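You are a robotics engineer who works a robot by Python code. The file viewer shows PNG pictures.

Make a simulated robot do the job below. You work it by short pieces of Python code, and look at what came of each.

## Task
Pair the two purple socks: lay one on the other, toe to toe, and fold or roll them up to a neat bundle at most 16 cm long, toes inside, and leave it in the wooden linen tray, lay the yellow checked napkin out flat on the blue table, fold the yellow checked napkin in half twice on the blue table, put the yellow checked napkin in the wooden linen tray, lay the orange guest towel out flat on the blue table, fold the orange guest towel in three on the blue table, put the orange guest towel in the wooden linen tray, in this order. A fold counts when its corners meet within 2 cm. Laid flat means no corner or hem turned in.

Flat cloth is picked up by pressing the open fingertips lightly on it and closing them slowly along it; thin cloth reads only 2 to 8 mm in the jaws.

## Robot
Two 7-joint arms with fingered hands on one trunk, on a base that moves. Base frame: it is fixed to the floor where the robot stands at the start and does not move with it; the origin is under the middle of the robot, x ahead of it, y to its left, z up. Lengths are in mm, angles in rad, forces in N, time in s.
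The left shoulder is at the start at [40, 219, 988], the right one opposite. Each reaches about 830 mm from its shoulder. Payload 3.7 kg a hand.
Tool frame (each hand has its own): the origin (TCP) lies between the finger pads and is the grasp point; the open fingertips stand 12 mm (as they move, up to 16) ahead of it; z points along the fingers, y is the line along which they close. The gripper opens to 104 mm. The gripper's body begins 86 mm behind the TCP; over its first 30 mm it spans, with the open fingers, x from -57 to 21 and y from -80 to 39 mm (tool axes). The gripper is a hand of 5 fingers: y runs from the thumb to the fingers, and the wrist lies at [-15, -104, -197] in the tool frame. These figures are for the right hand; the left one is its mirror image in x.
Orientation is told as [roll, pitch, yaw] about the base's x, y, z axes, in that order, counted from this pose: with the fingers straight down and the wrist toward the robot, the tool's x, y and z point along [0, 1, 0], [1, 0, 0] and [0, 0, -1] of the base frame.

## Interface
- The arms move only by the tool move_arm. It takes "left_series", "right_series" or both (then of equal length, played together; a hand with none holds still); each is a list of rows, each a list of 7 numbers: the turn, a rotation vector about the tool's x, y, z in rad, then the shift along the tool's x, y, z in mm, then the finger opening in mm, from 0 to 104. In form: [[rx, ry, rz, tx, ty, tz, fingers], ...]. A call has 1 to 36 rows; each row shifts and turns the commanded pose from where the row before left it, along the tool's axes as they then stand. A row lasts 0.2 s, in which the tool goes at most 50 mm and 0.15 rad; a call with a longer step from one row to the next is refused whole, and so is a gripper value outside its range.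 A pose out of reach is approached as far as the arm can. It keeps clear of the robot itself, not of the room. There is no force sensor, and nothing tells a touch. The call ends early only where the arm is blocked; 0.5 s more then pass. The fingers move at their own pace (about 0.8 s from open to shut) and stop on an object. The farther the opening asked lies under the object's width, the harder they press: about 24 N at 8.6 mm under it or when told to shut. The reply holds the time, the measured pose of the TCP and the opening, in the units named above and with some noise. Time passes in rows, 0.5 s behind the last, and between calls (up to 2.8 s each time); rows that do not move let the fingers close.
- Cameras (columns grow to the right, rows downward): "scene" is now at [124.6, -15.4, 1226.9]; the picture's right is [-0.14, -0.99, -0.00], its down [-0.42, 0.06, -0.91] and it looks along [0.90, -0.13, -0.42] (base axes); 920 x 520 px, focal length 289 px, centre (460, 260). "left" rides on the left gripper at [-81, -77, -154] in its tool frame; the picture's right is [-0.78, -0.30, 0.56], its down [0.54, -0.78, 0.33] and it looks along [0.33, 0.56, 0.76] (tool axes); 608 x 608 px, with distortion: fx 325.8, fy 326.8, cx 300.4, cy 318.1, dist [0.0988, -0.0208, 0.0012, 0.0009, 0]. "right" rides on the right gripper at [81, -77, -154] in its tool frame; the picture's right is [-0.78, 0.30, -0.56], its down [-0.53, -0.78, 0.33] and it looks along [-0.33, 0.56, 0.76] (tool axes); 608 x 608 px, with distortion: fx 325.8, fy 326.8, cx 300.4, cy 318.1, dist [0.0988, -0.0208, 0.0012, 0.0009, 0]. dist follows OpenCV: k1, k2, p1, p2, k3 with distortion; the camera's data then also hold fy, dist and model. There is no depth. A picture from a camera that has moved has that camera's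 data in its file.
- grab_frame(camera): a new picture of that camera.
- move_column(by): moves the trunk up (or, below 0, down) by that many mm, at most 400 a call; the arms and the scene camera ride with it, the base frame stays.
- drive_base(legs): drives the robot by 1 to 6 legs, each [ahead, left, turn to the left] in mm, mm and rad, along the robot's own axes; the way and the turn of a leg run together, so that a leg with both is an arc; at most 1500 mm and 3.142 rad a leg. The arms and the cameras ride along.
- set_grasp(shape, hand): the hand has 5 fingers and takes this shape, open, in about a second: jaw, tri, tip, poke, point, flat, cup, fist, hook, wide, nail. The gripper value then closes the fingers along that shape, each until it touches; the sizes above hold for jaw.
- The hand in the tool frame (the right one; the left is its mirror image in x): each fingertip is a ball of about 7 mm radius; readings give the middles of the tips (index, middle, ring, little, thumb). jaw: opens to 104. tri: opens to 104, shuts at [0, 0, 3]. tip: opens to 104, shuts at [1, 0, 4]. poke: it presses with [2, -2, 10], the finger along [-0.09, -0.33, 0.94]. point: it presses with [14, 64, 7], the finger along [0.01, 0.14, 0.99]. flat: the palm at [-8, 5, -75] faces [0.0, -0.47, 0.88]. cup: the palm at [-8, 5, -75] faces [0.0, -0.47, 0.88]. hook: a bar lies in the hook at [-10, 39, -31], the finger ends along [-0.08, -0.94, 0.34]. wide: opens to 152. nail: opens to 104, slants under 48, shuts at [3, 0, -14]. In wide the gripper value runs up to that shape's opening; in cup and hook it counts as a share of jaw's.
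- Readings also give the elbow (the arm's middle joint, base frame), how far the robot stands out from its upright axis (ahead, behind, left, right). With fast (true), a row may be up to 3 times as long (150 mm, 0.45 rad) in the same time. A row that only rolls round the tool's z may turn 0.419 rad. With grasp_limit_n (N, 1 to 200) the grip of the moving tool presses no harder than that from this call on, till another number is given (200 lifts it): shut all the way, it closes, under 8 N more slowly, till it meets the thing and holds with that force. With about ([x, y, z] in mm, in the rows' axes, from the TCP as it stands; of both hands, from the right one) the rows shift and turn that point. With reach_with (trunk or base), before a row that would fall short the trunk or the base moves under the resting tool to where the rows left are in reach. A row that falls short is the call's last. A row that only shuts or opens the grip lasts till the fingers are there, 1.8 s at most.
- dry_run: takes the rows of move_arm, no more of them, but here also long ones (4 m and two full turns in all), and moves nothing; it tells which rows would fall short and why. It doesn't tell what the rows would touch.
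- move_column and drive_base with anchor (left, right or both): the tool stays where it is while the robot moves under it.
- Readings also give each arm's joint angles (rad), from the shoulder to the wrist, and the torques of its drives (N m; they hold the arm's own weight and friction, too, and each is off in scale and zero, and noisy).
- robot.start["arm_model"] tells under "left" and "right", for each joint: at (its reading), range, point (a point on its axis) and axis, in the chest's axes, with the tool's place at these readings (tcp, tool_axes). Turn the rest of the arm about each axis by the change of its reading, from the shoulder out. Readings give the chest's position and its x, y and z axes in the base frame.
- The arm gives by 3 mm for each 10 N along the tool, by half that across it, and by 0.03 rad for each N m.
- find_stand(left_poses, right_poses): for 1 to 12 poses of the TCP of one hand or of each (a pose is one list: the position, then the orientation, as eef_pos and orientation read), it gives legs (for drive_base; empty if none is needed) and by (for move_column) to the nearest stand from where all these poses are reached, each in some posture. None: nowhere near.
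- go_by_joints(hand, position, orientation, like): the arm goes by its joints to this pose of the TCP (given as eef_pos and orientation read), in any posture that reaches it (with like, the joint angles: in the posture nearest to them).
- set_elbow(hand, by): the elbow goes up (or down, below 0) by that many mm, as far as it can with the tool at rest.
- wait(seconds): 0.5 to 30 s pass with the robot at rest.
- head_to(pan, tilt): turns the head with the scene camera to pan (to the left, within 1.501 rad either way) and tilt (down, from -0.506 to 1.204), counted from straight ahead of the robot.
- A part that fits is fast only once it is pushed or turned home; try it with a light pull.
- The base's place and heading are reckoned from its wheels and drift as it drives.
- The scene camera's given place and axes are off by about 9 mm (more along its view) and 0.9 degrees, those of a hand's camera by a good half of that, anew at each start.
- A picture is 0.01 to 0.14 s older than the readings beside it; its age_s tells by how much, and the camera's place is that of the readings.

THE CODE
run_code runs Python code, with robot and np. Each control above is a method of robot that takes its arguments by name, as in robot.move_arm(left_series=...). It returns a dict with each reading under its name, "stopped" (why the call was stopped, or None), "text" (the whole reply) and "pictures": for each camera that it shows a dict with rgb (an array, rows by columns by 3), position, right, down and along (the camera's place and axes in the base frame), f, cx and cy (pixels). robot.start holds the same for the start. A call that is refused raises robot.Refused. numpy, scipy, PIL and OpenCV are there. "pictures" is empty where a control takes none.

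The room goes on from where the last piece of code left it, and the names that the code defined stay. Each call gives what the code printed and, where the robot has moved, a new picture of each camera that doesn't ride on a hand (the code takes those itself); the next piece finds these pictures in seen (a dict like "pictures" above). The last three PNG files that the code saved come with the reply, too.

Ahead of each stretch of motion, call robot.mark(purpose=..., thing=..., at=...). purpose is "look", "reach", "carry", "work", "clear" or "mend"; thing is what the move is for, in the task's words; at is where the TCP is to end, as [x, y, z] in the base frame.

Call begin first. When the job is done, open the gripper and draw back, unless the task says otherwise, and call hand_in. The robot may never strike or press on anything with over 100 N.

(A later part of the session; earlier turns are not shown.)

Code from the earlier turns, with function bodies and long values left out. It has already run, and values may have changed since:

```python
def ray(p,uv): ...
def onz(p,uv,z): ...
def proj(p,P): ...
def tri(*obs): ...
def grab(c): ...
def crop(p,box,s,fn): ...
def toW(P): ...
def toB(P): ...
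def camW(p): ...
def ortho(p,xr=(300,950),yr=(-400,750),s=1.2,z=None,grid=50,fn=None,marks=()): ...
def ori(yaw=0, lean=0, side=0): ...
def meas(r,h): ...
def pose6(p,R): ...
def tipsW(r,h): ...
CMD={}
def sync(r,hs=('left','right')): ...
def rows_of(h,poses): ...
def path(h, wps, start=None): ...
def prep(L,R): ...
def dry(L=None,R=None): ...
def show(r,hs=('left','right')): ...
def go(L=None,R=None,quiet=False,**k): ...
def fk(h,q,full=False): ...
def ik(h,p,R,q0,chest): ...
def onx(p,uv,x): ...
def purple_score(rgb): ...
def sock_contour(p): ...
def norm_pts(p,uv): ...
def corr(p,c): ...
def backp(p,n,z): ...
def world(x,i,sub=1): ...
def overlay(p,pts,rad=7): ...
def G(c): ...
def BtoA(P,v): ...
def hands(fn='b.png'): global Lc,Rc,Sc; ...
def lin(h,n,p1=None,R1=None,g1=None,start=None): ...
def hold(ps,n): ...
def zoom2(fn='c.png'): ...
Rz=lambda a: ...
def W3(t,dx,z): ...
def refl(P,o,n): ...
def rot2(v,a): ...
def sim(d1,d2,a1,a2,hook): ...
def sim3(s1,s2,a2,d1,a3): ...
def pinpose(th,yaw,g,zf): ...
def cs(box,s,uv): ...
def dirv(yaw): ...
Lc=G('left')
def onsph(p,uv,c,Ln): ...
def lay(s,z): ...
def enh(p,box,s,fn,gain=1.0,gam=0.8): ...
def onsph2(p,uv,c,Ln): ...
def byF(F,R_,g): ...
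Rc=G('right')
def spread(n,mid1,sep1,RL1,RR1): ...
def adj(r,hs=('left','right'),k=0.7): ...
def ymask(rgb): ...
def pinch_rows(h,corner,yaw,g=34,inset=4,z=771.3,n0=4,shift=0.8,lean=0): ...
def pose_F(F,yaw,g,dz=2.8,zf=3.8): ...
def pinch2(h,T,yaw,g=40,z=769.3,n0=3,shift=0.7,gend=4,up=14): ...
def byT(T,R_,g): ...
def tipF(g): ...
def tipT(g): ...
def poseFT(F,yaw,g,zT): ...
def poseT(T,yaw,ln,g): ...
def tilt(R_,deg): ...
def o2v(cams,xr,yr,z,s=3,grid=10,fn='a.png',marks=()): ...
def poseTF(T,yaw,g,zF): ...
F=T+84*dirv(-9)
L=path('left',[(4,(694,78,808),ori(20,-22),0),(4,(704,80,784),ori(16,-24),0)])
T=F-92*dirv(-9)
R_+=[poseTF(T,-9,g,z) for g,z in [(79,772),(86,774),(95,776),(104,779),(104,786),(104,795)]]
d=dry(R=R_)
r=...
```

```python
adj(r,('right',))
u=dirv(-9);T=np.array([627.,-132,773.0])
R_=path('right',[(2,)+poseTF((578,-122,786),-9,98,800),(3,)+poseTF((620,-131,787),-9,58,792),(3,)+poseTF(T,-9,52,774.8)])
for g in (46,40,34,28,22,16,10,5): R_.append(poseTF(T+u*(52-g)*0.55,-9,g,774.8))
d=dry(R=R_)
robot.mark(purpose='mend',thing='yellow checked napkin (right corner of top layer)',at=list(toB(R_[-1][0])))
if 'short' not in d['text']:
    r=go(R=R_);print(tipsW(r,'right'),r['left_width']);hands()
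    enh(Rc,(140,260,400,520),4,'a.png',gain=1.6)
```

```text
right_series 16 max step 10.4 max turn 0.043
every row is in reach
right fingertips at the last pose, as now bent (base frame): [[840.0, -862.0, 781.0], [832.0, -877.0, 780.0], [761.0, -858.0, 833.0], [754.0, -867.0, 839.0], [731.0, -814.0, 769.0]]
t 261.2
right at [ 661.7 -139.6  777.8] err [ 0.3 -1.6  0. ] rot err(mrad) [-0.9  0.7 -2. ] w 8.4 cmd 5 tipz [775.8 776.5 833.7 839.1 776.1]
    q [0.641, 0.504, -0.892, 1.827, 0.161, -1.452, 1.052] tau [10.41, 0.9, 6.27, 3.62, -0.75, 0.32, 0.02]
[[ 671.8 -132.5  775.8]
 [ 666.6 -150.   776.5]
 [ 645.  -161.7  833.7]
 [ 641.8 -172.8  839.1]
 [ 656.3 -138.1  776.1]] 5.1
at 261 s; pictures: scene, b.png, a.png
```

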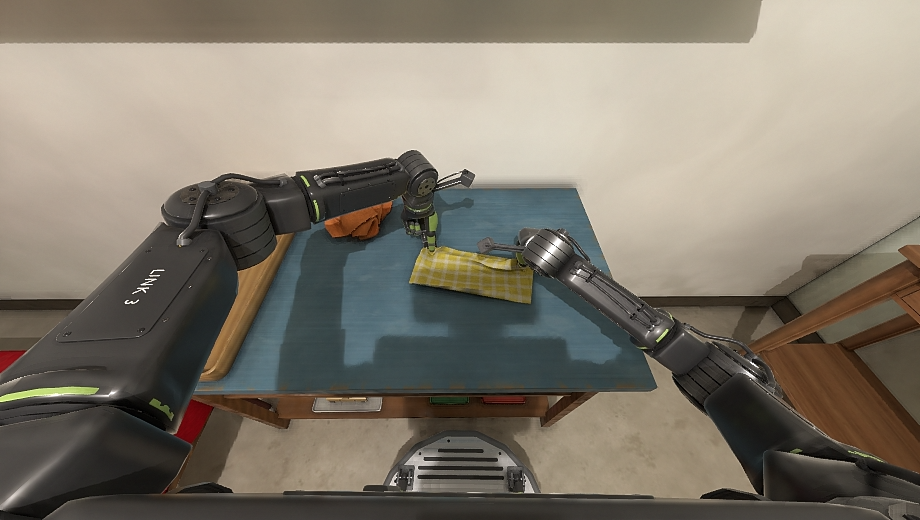

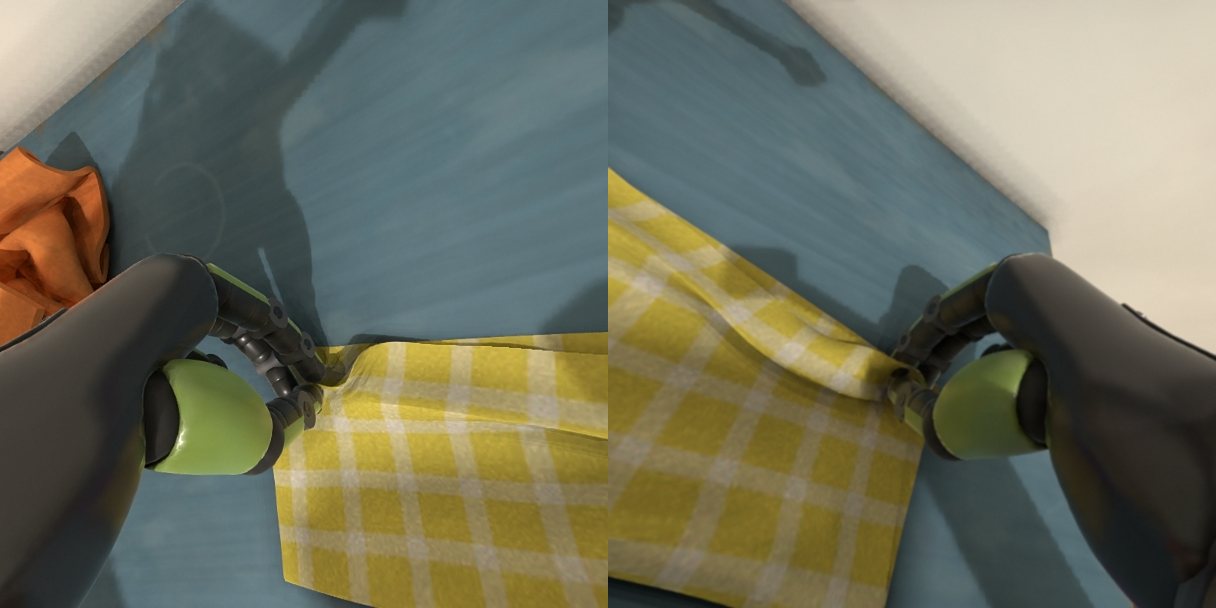

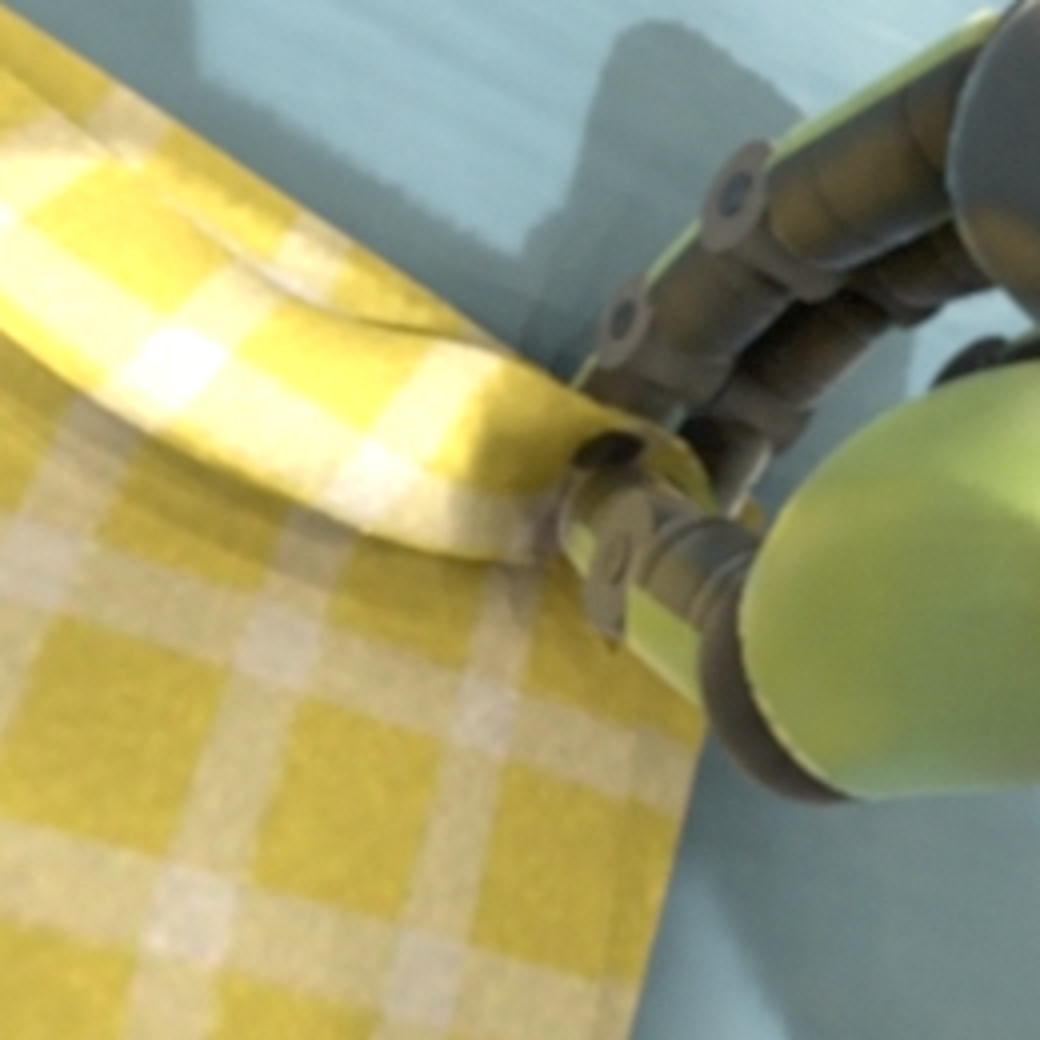

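```python
R_=hold(lin('right',1,None,None,0),1)
R_+=path('right',[(4,(650,-137,808),ori(-6,-8),0)],start=R_[-1])
L=hold([CMD['left']],1)+path('left',[(4,(692,81,808),ori(16,-22),0)])
r=go(L,R_,grasp_limit_n=12);hands()
o2v([Lc,Rc,Sc],(535,735),(-190,130),766,s=2.4)
```

```text
t 263.7
left at [692.7  80.7 807.8] err [ 0.7 -0.3 -0.2] rot err(mrad) [3.1 6.1 1.9] w 3.5 cmd 0.0 tipz [801.9 803.4 871.  875.3 808.2]
    q [1.463, 0.333, -1.71, 1.248, 1.276, -1.29, 1.264] tau [16.82, 0.27, 6.26, 0.04, -0.53, 0.07, 0.12]
right at [ 652.7 -137.2  807.1] err [ 2.7 -0.2 -0.9] rot err(mrad) [ 0.7 -2.7 -3.4] w 3.1 cmd 0.0 tipz [803.8 803.2 873.  876.8 806.1]
    q [0.763, 0.471, -0.81, 1.763, 0.469, -1.632, 0.897] tau [11.89, 1.22, 5.42, 3.56, -0.6, 0.2, 0.1]
at 264 s; pictures: scene, b.png, a.png
```

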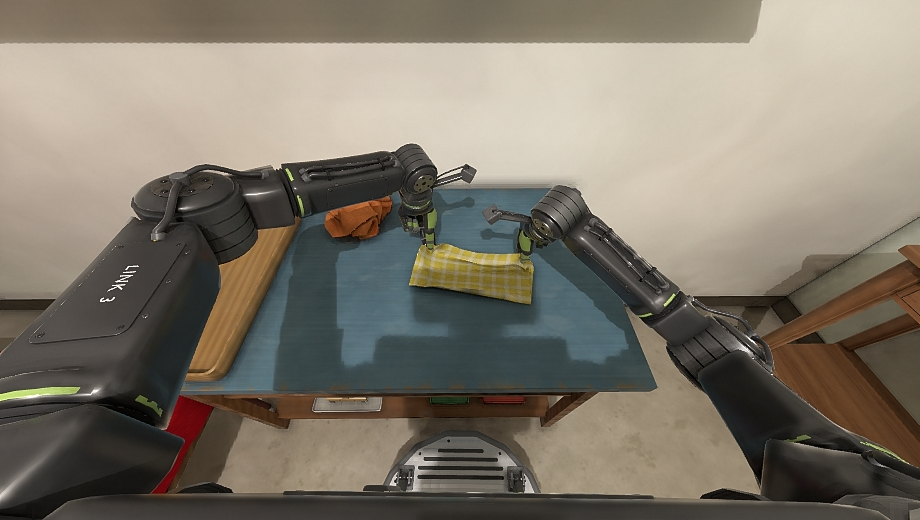

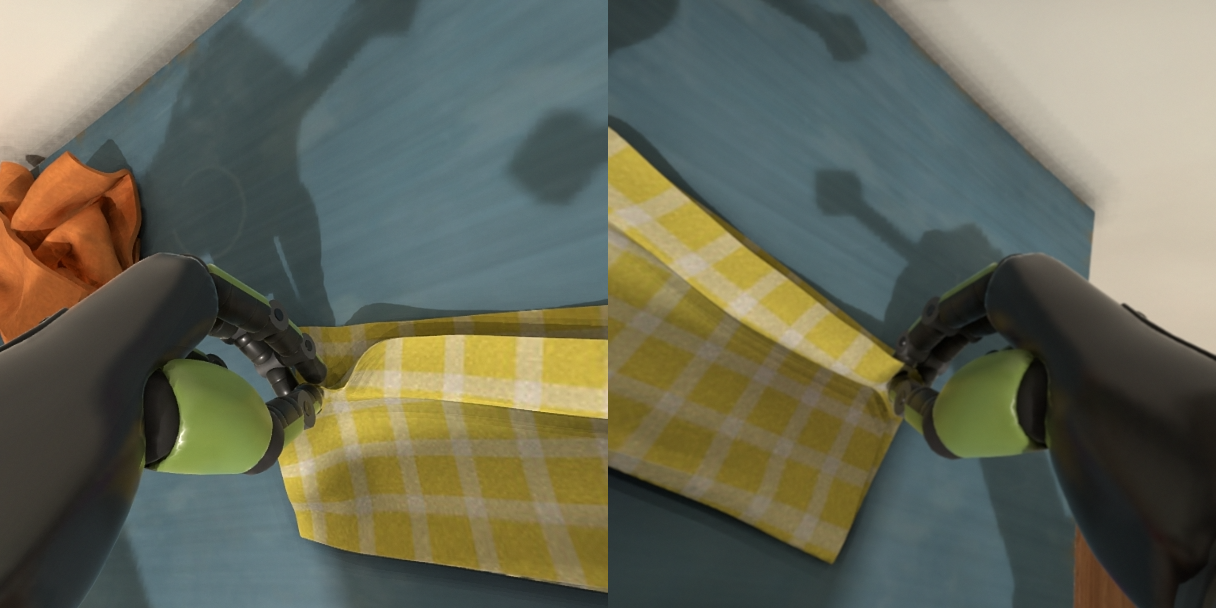

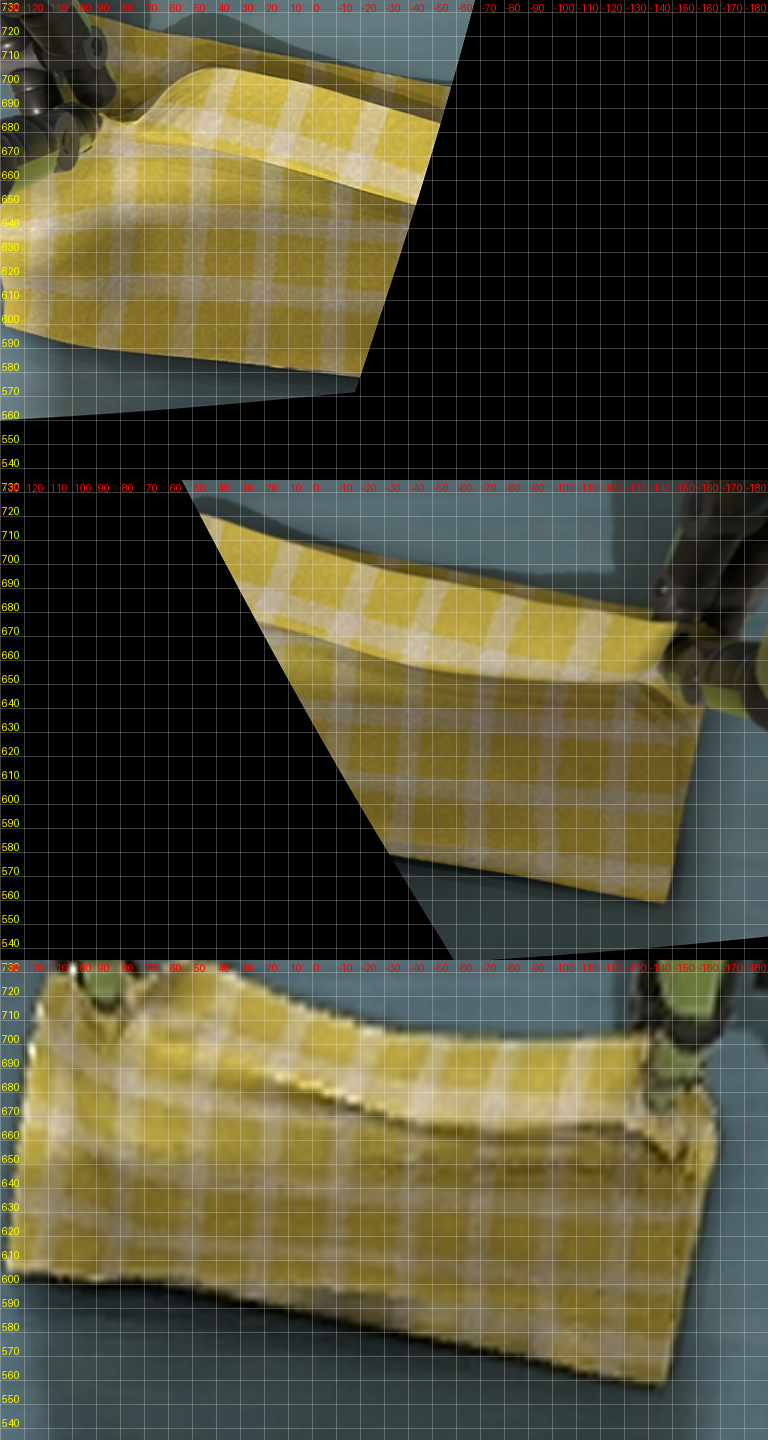

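```python
adj(r)
L=path('left',[(3,(662,85,842),ori(14,-18),0),(4,(622,89,850),ori(12,-14),0)])
R_=path('right',[(3,(615,-133,838),ori(-6,-12),0),(4,(570,-127,840),ori(-6,-14),0)])
d=dry(L,R_)
robot.mark(purpose='mend',thing='yellow checked napkin (first fold laid again)',at=list(toB(R_[-1][0])))
if 'short' not in d['text']:
    r=go(L,R_);hands()
    o2v([Lc,Rc,Sc],(525,735),(-190,140),766,s=2.3)
```

```text
left_series 7 max step 18.4 max turn 0.027
right_series 7 max step 19.3 max turn 0.024
every row is in reach
left fingertips at the last pose, as now bent (base frame): [[826.0, -623.0, 845.0], [829.0, -605.0, 847.0], [835.0, -589.0, 916.0], [837.0, -577.0, 920.0], [816.0, -613.0, 850.0]]
right fingertips at the last pose, as now bent (base frame): [[707.0, -796.0, 836.0], [699.0, -810.0, 837.0], [700.0, -829.0, 906.0], [694.0, -840.0, 910.0], [696.0, -798.0, 841.0]]
t 269.4
left at [622.7  89.8 849.5] err [ 0.7  0.8 -0.5] rot err(mrad) [-1.9  4.4 -0.2] w 3.5 cmd 0.0 tipz [844.4 845.8 914.8 919.  849.2]
    q [1.573, 0.522, -1.763, 1.773, 1.126, -1.354, 1.545] tau [15.46, 0.29, 6.78, 0.0, -0.6, -0.09, 0.04]
right at [ 570.1 -127.3  840.8] err [ 0.1 -0.3  0.8] rot err(mrad) [-1.  -0.2 -0. ] w 3.1 cmd 0.0 tipz [837.  836.6 905.9 909.7 840.2]
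    q [0.744, 0.518, -0.799, 2.039, 0.604, -1.887, 1.037] tau [10.69, 1.14, 5.84, 2.67, -0.4, 0.13, -0.04]
at 270 s; pictures: scene, b.png, a.png
```

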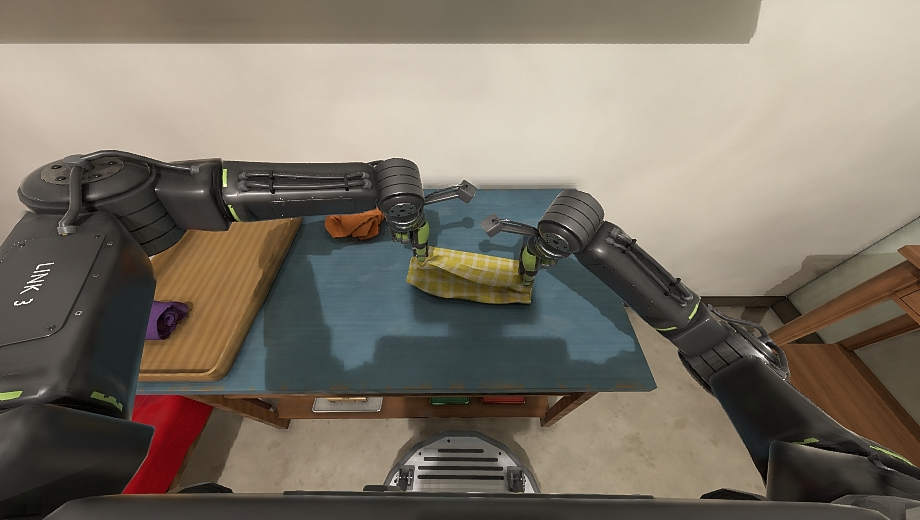

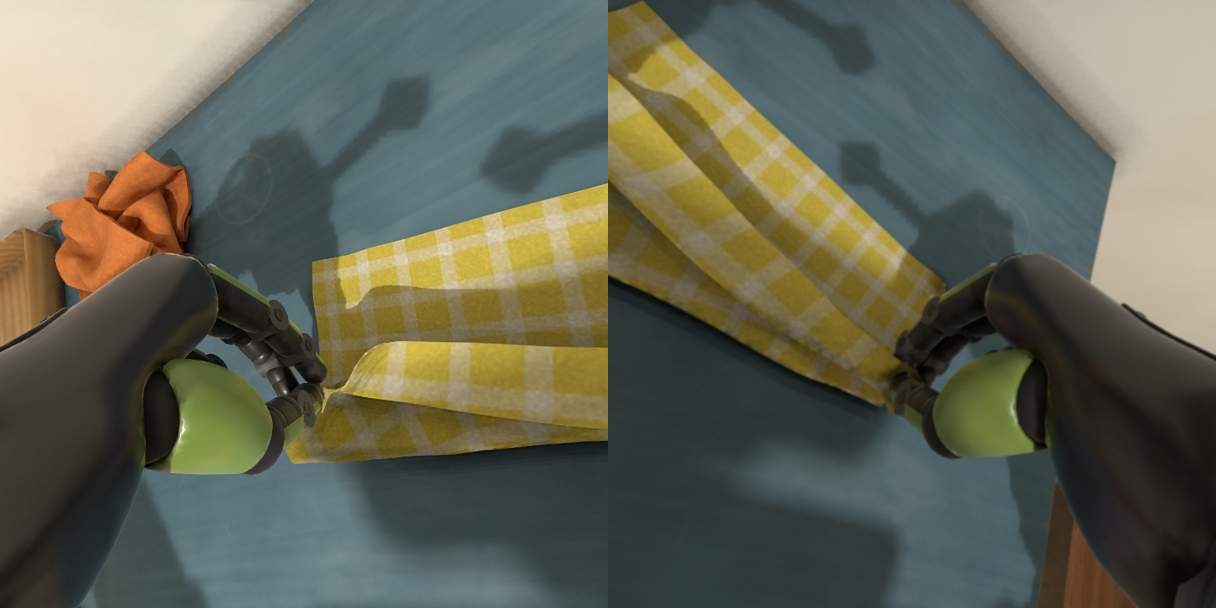

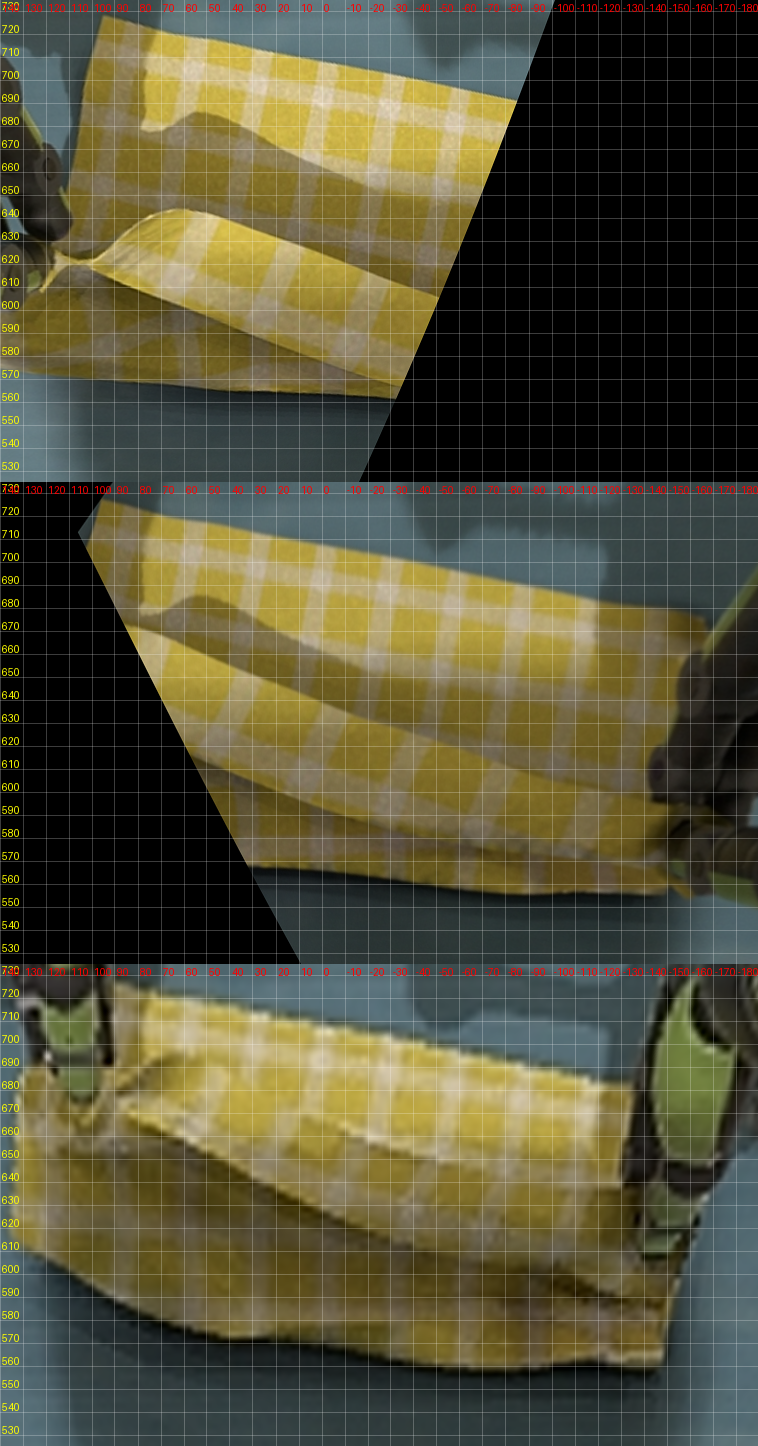

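```python
L=path('left',[(5,(606,90,846),None,0)])
R_=path('right',[(3,(538,-122,838),ori(-6,-12),0),(2,(520,-118,822),ori(-6,-10),0)])
d=dry(L,R_)
if 'short' not in d['text']:
    r=go(L,R_);hands()
    o2v([Lc,Rc,Sc],(505,735),(-190,140),766,s=2.1)
```

```text
left_series 5 max step 4.2 max turn 0.000
right_series 5 max step 13.1 max turn 0.017
every row is in reach
left fingertips at the last pose, as now bent (base frame): [[811.0, -616.0, 841.0], [814.0, -598.0, 843.0], [821.0, -583.0, 912.0], [822.0, -571.0, 916.0], [801.0, -607.0, 846.0]]
right fingertips at the last pose, as now bent (base frame): [[663.0, -771.0, 819.0], [654.0, -785.0, 819.0], [651.0, -802.0, 888.0], [646.0, -813.0, 892.0], [652.0, -774.0, 822.0]]
t 274.6
left at [606.9  91.5 845.3] err [ 0.9  1.5 -0.7] rot err(mrad) [-0.   4.8 -0.7] w 3.5 cmd 0.0 tipz [840.2 841.6 910.6 914.9 845. ]
    q [1.566, 0.539, -1.768, 1.838, 1.107, -1.368, 1.59] tau [14.67, 0.09, 6.6, 0.38, -0.65, -0.09, 0.05]
right at [ 518.3 -117.6  823.3] err [-1.7  0.4  1.3] rot err(mrad) [-0.5  4.5  1.9] w 3.1 cmd 0.0 tipz [819.8 819.3 889.  892.8 822.5]
    q [0.731, 0.613, -0.988, 2.238, 0.552, -1.855, 1.255] tau [8.59, 1.92, 5.72, 2.17, -0.46, 0.13, 0.02]
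at 275 s; pictures: scene, b.png, a.png
```

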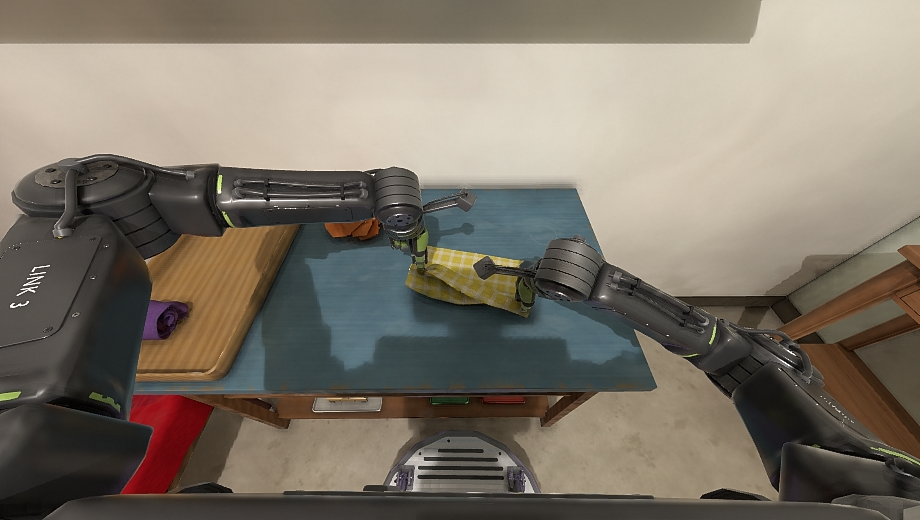

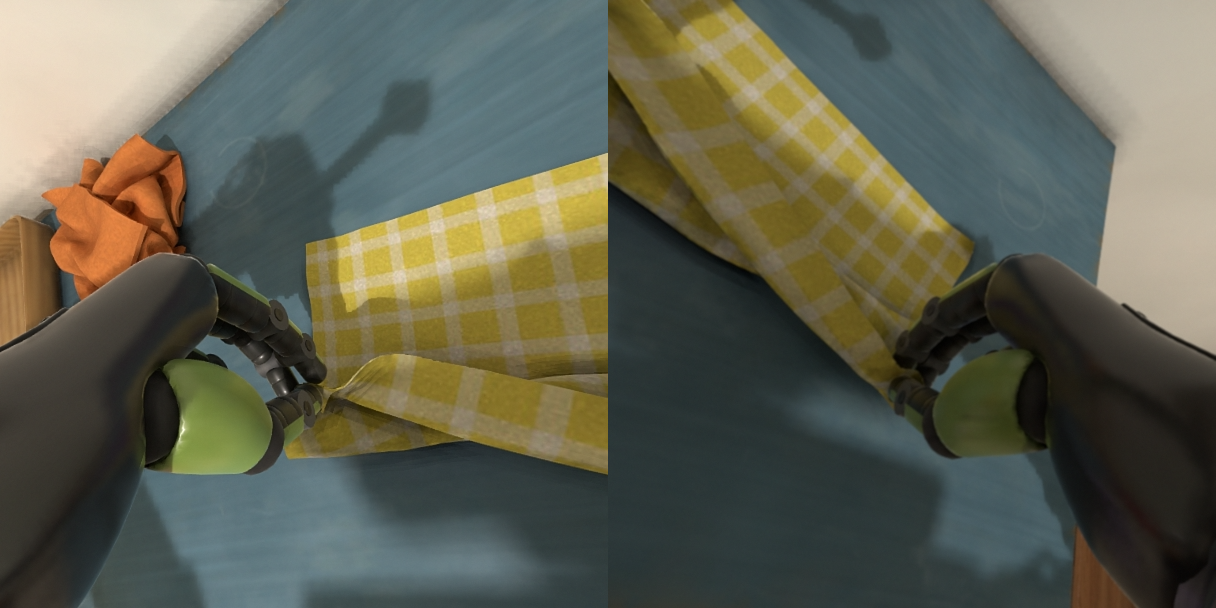

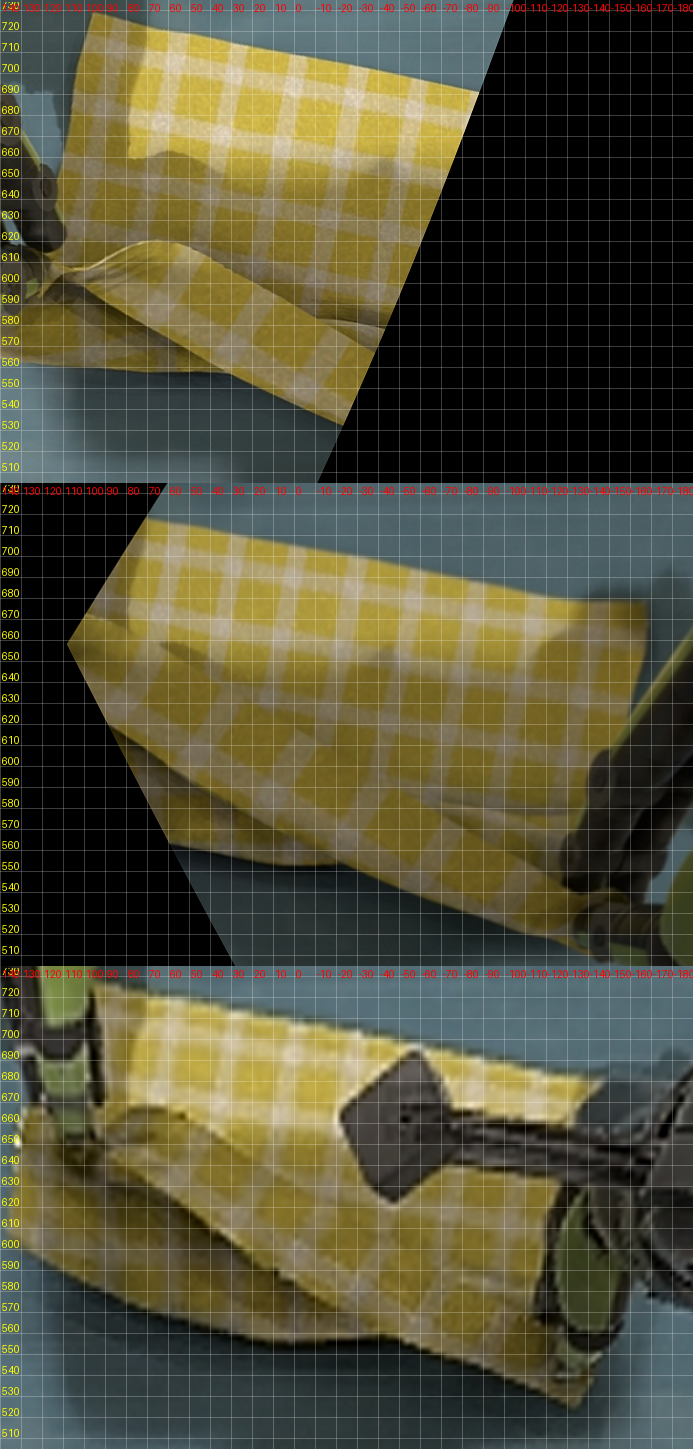

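```python
L=path('left',[(4,(596,91,872),None,0),(3,(585,92,858),None,0),(4,(600,90,870),None,0)])
R_=path('right',[(4,(512,-117,872),None,0),(3,(502,-115,846),None,0),(4,(546,-124,854),ori(-6,-12),0)])
d=dry(L,R_)
if 'short' not in d['text']:
    r=go(L,R_);hands()
    o2v([Lc,Rc,Sc],(505,735),(-190,140),766,s=2.1)
```

```text
left_series 11 max step 9.1 max turn 0.000
right_series 11 max step 16.9 max turn 0.009
every row is in reach
left fingertips at the last pose, as now bent (base frame): [[805.0, -614.0, 865.0], [808.0, -597.0, 867.0], [815.0, -581.0, 936.0], [816.0, -569.0, 940.0], [795.0, -605.0, 870.0]]
right fingertips at the last pose, as now bent (base frame): [[686.0, -785.0, 850.0], [677.0, -799.0, 851.0], [676.0, -817.0, 920.0], [671.0, -828.0, 924.0], [675.0, -788.0, 854.0]]
t 277.8
left at [600.7  90.9 870.9] err [0.7 0.9 0.9] rot err(mrad) [-1.9  4.4 -2.2] w 3.5 cmd 0.0 tipz [865.8 867.2 936.2 940.4 870.6]
    q [1.606, 0.553, -1.735, 1.876, 1.152, -1.415, 1.588] tau [14.69, 0.76, 6.68, 0.19, -0.82, -0.08, 0.15]
right at [ 544.8 -123.1  853.5] err [-1.2  0.9 -0.5] rot err(mrad) [-0.  -0.4  0.7] w 3.1 cmd 0.0 tipz [849.9 849.4 918.9 922.7 852.8]
    q [1.012, 0.684, -1.138, 2.161, 0.796, -1.766, 1.337] tau [10.25, 1.74, 6.22, 1.34, -0.67, 0.2, 0.04]
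at 278 s; pictures: scene, b.png, a.png
```

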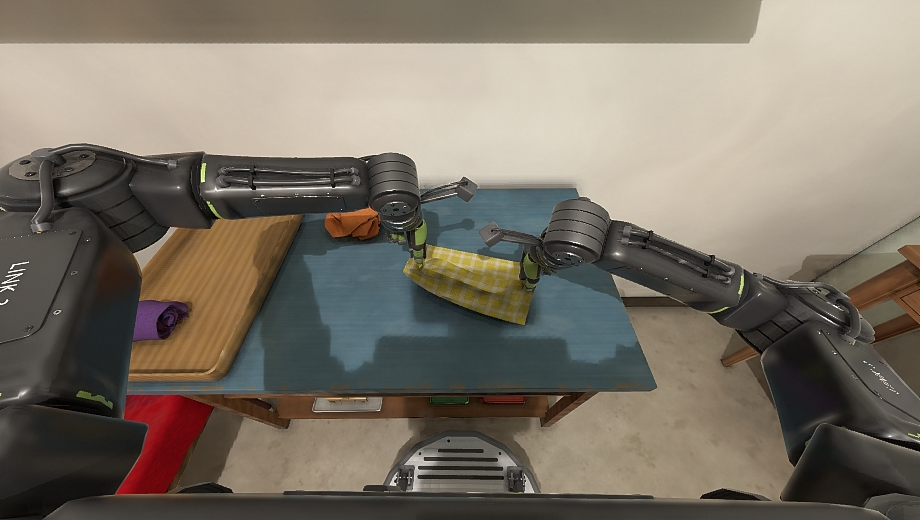

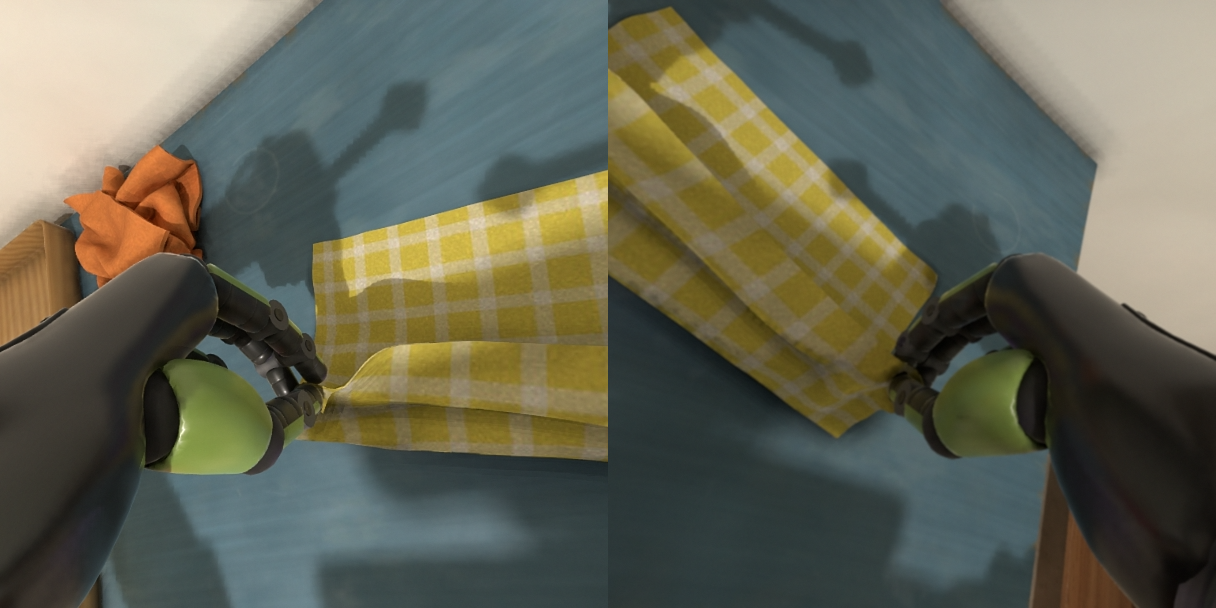

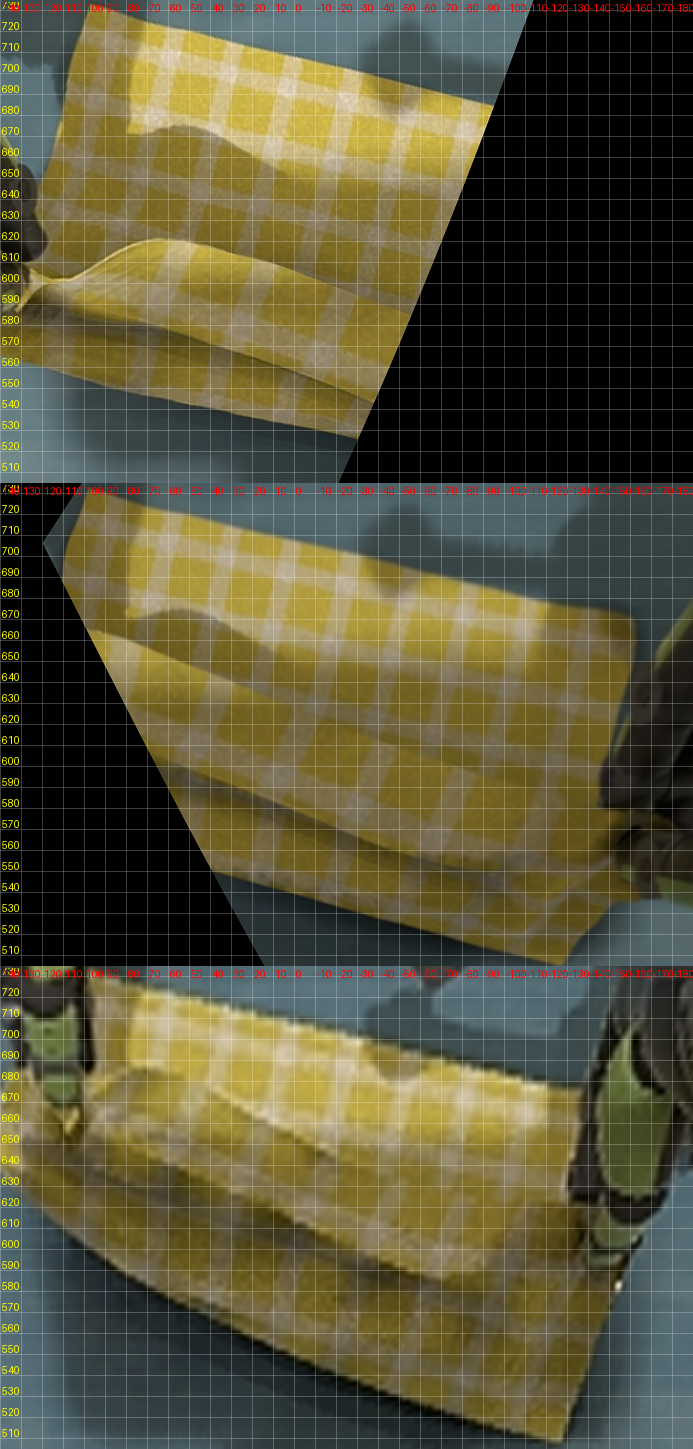

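```python
L=path('left',[(4,(640,97,843),ori(10,-18),0),(4,(678,93,810),ori(8,-22),0),(3,(700,88,790),ori(6,-24),0)])
R_=path('right',[(4,(578,-120,830),ori(-9,-16),0),(4,(610,-127,803),ori(-11,-20),0),(3,(630,-131,789),ori(-12,-22),0)])
d=dry(L,R_)
robot.mark(purpose='work',thing='yellow checked napkin (first fold, hem on hem)',at=list(toB(R_[-1][0])))
if 'short' not in d['text']:
    r=go(L,R_);hands()
    o2v([Lc,Rc,Sc],(515,745),(-190,150),765,s=2.1)
```

```text
left_series 11 max step 14.1 max turn 0.020
right_series 11 max step 11.6 max turn 0.022
every row is in reach
left fingertips at the last pose, as now bent (base frame): [[897.0, -650.0, 784.0], [902.0, -632.0, 786.0], [922.0, -620.0, 853.0], [925.0, -609.0, 857.0], [889.0, -640.0, 791.0]]
right fingertips at the last pose, as now bent (base frame): [[762.0, -820.0, 785.0], [753.0, -833.0, 785.0], [760.0, -857.0, 852.0], [754.0, -867.0, 856.0], [752.0, -822.0, 790.0]]
t 284.5
left at [701.2  88.6 789.3] err [ 1.2  0.6 -0.7] rot err(mrad) [-2.3 -4.1 -0.5] w 3.5 cmd 0.0 tipz [783.3 784.7 851.8 855.9 789.9]
    q [1.438, 0.319, -1.723, 1.148, 1.335, -1.21, 1.004] tau [16.33, 0.06, 6.15, 0.21, -0.38, 0.16, 0.1]
right at [ 628.5 -131.5  789.7] err [-1.5 -0.5  0.7] rot err(mrad) [-2.9 -0.4  6.6] w 3.1 cmd 0.0 tipz [785.2 785.2 852.7 856.3 790.4]
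    q [1.021, 0.552, -1.15, 1.632, 0.867, -1.587, 1.143] tau [12.41, 1.6, 6.26, 2.68, -0.38, 0.04, 0.04]
at 285 s; pictures: scene, b.png, a.png
```

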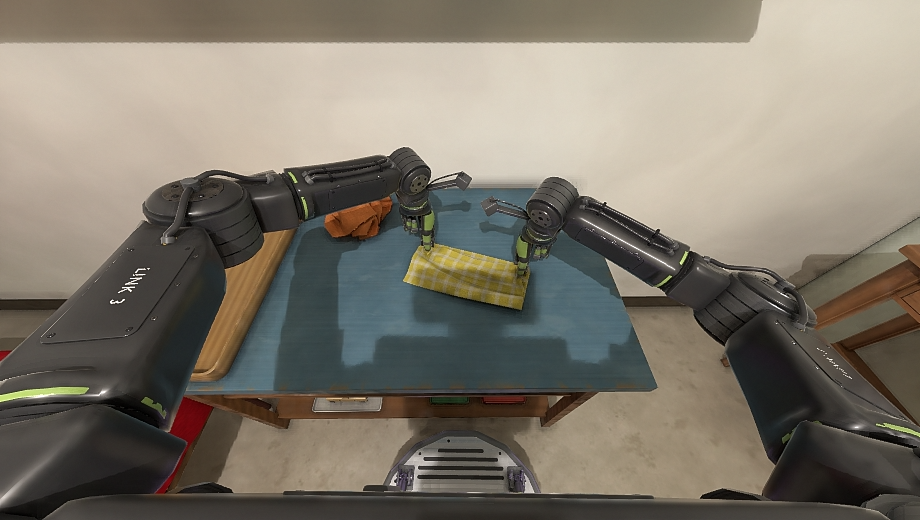

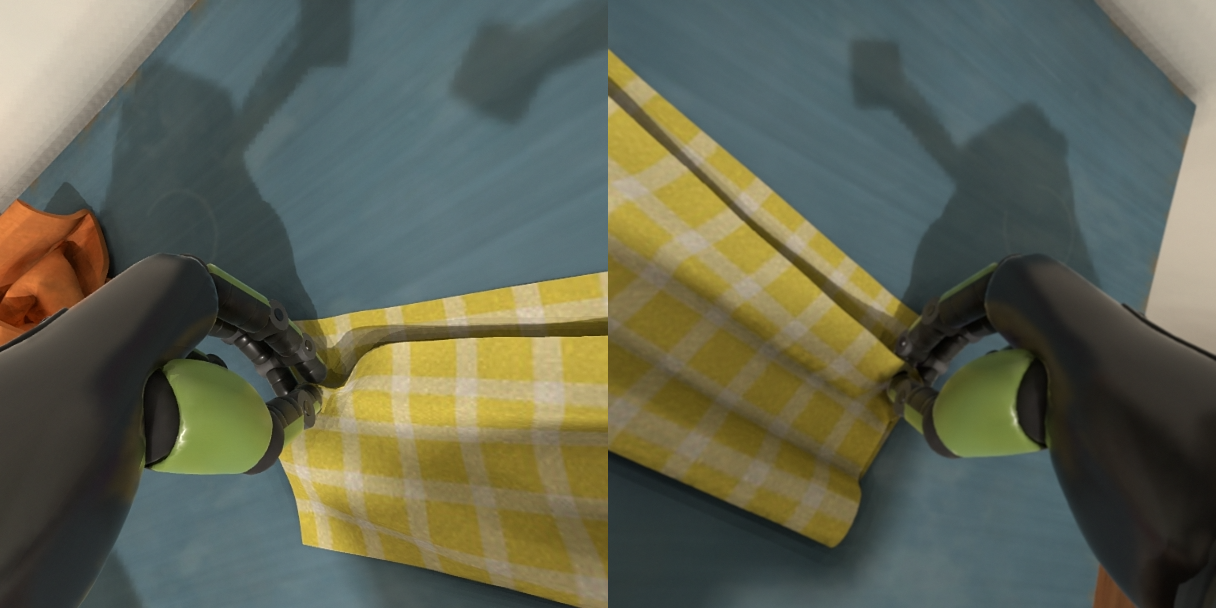

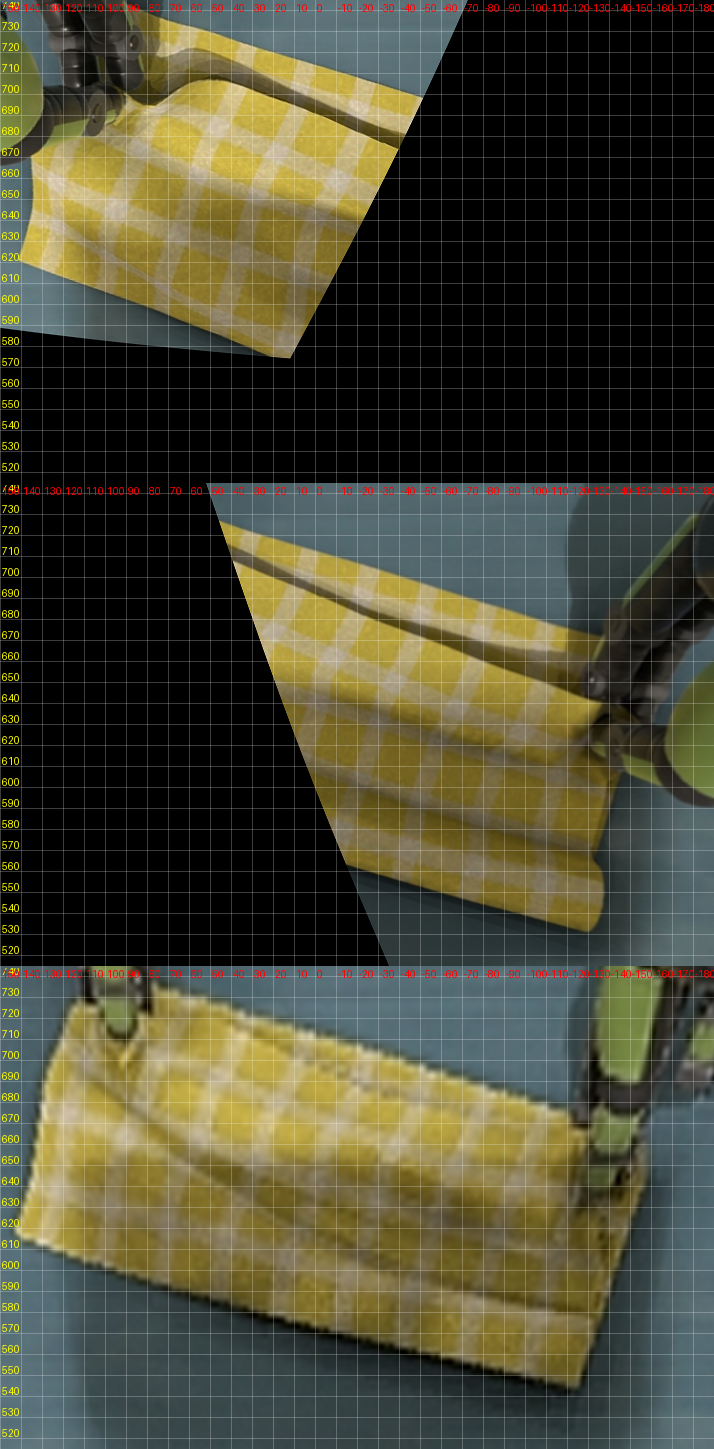

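```python
L=path('left',[(5,(718,83,783),ori(4,-24),0)])
R_=path('right',[(5,(652,-137.5,783),ori(-14,-22),0)])
d=dry(L,R_)
robot.mark(purpose='work',thing='yellow checked napkin (first fold, hem on hem)',at=list(toB(R_[-1][0])))
if 'short' not in d['text']:
    r=go(L,R_);hands()
    o2v([Lc,Rc,Sc],(525,765),(-190,150),765,s=2.0)
```

```text
left_series 5 max step 5.0 max turn 0.007
right_series 5 max step 6.0 max turn 0.007
every row is in reach
left fingertips at the last pose, as now bent (base frame): [[912.0, -661.0, 777.0], [917.0, -643.0, 779.0], [938.0, -632.0, 846.0], [942.0, -621.0, 850.0], [904.0, -650.0, 784.0]]
right fingertips at the last pose, as now bent (base frame): [[781.0, -834.0, 779.0], [771.0, -846.0, 779.0], [777.0, -870.0, 846.0], [771.0, -881.0, 851.0], [772.0, -835.0, 784.0]]
t 286.2
left at [720.2  84.2 784.5] err [2.2 1.2 1.5] rot err(mrad) [ 1.  -0.8  0.8] w 3.5 cmd 0.0 tipz [778.5 779.9 847.  851.2 785.1]
    q [1.417, 0.253, -1.705, 1.002, 1.356, -1.194, 0.885] tau [17.37, 0.37, 5.54, -0.15, -0.31, 0.04, 0.13]
right at [ 650.4 -136.3  783.6] err [-1.6  1.2  0.6] rot err(mrad) [-0.8  4.4  7.1] w 3.1 cmd 0.0 tipz [779.1 779.1 846.4 850.  784.3]
    q [1.035, 0.518, -1.143, 1.515, 0.867, -1.557, 1.101] tau [12.83, 1.61, 6.99, 2.56, -0.47, 0.09, 0.05]
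at 286 s; pictures: scene, b.png, a.png
```

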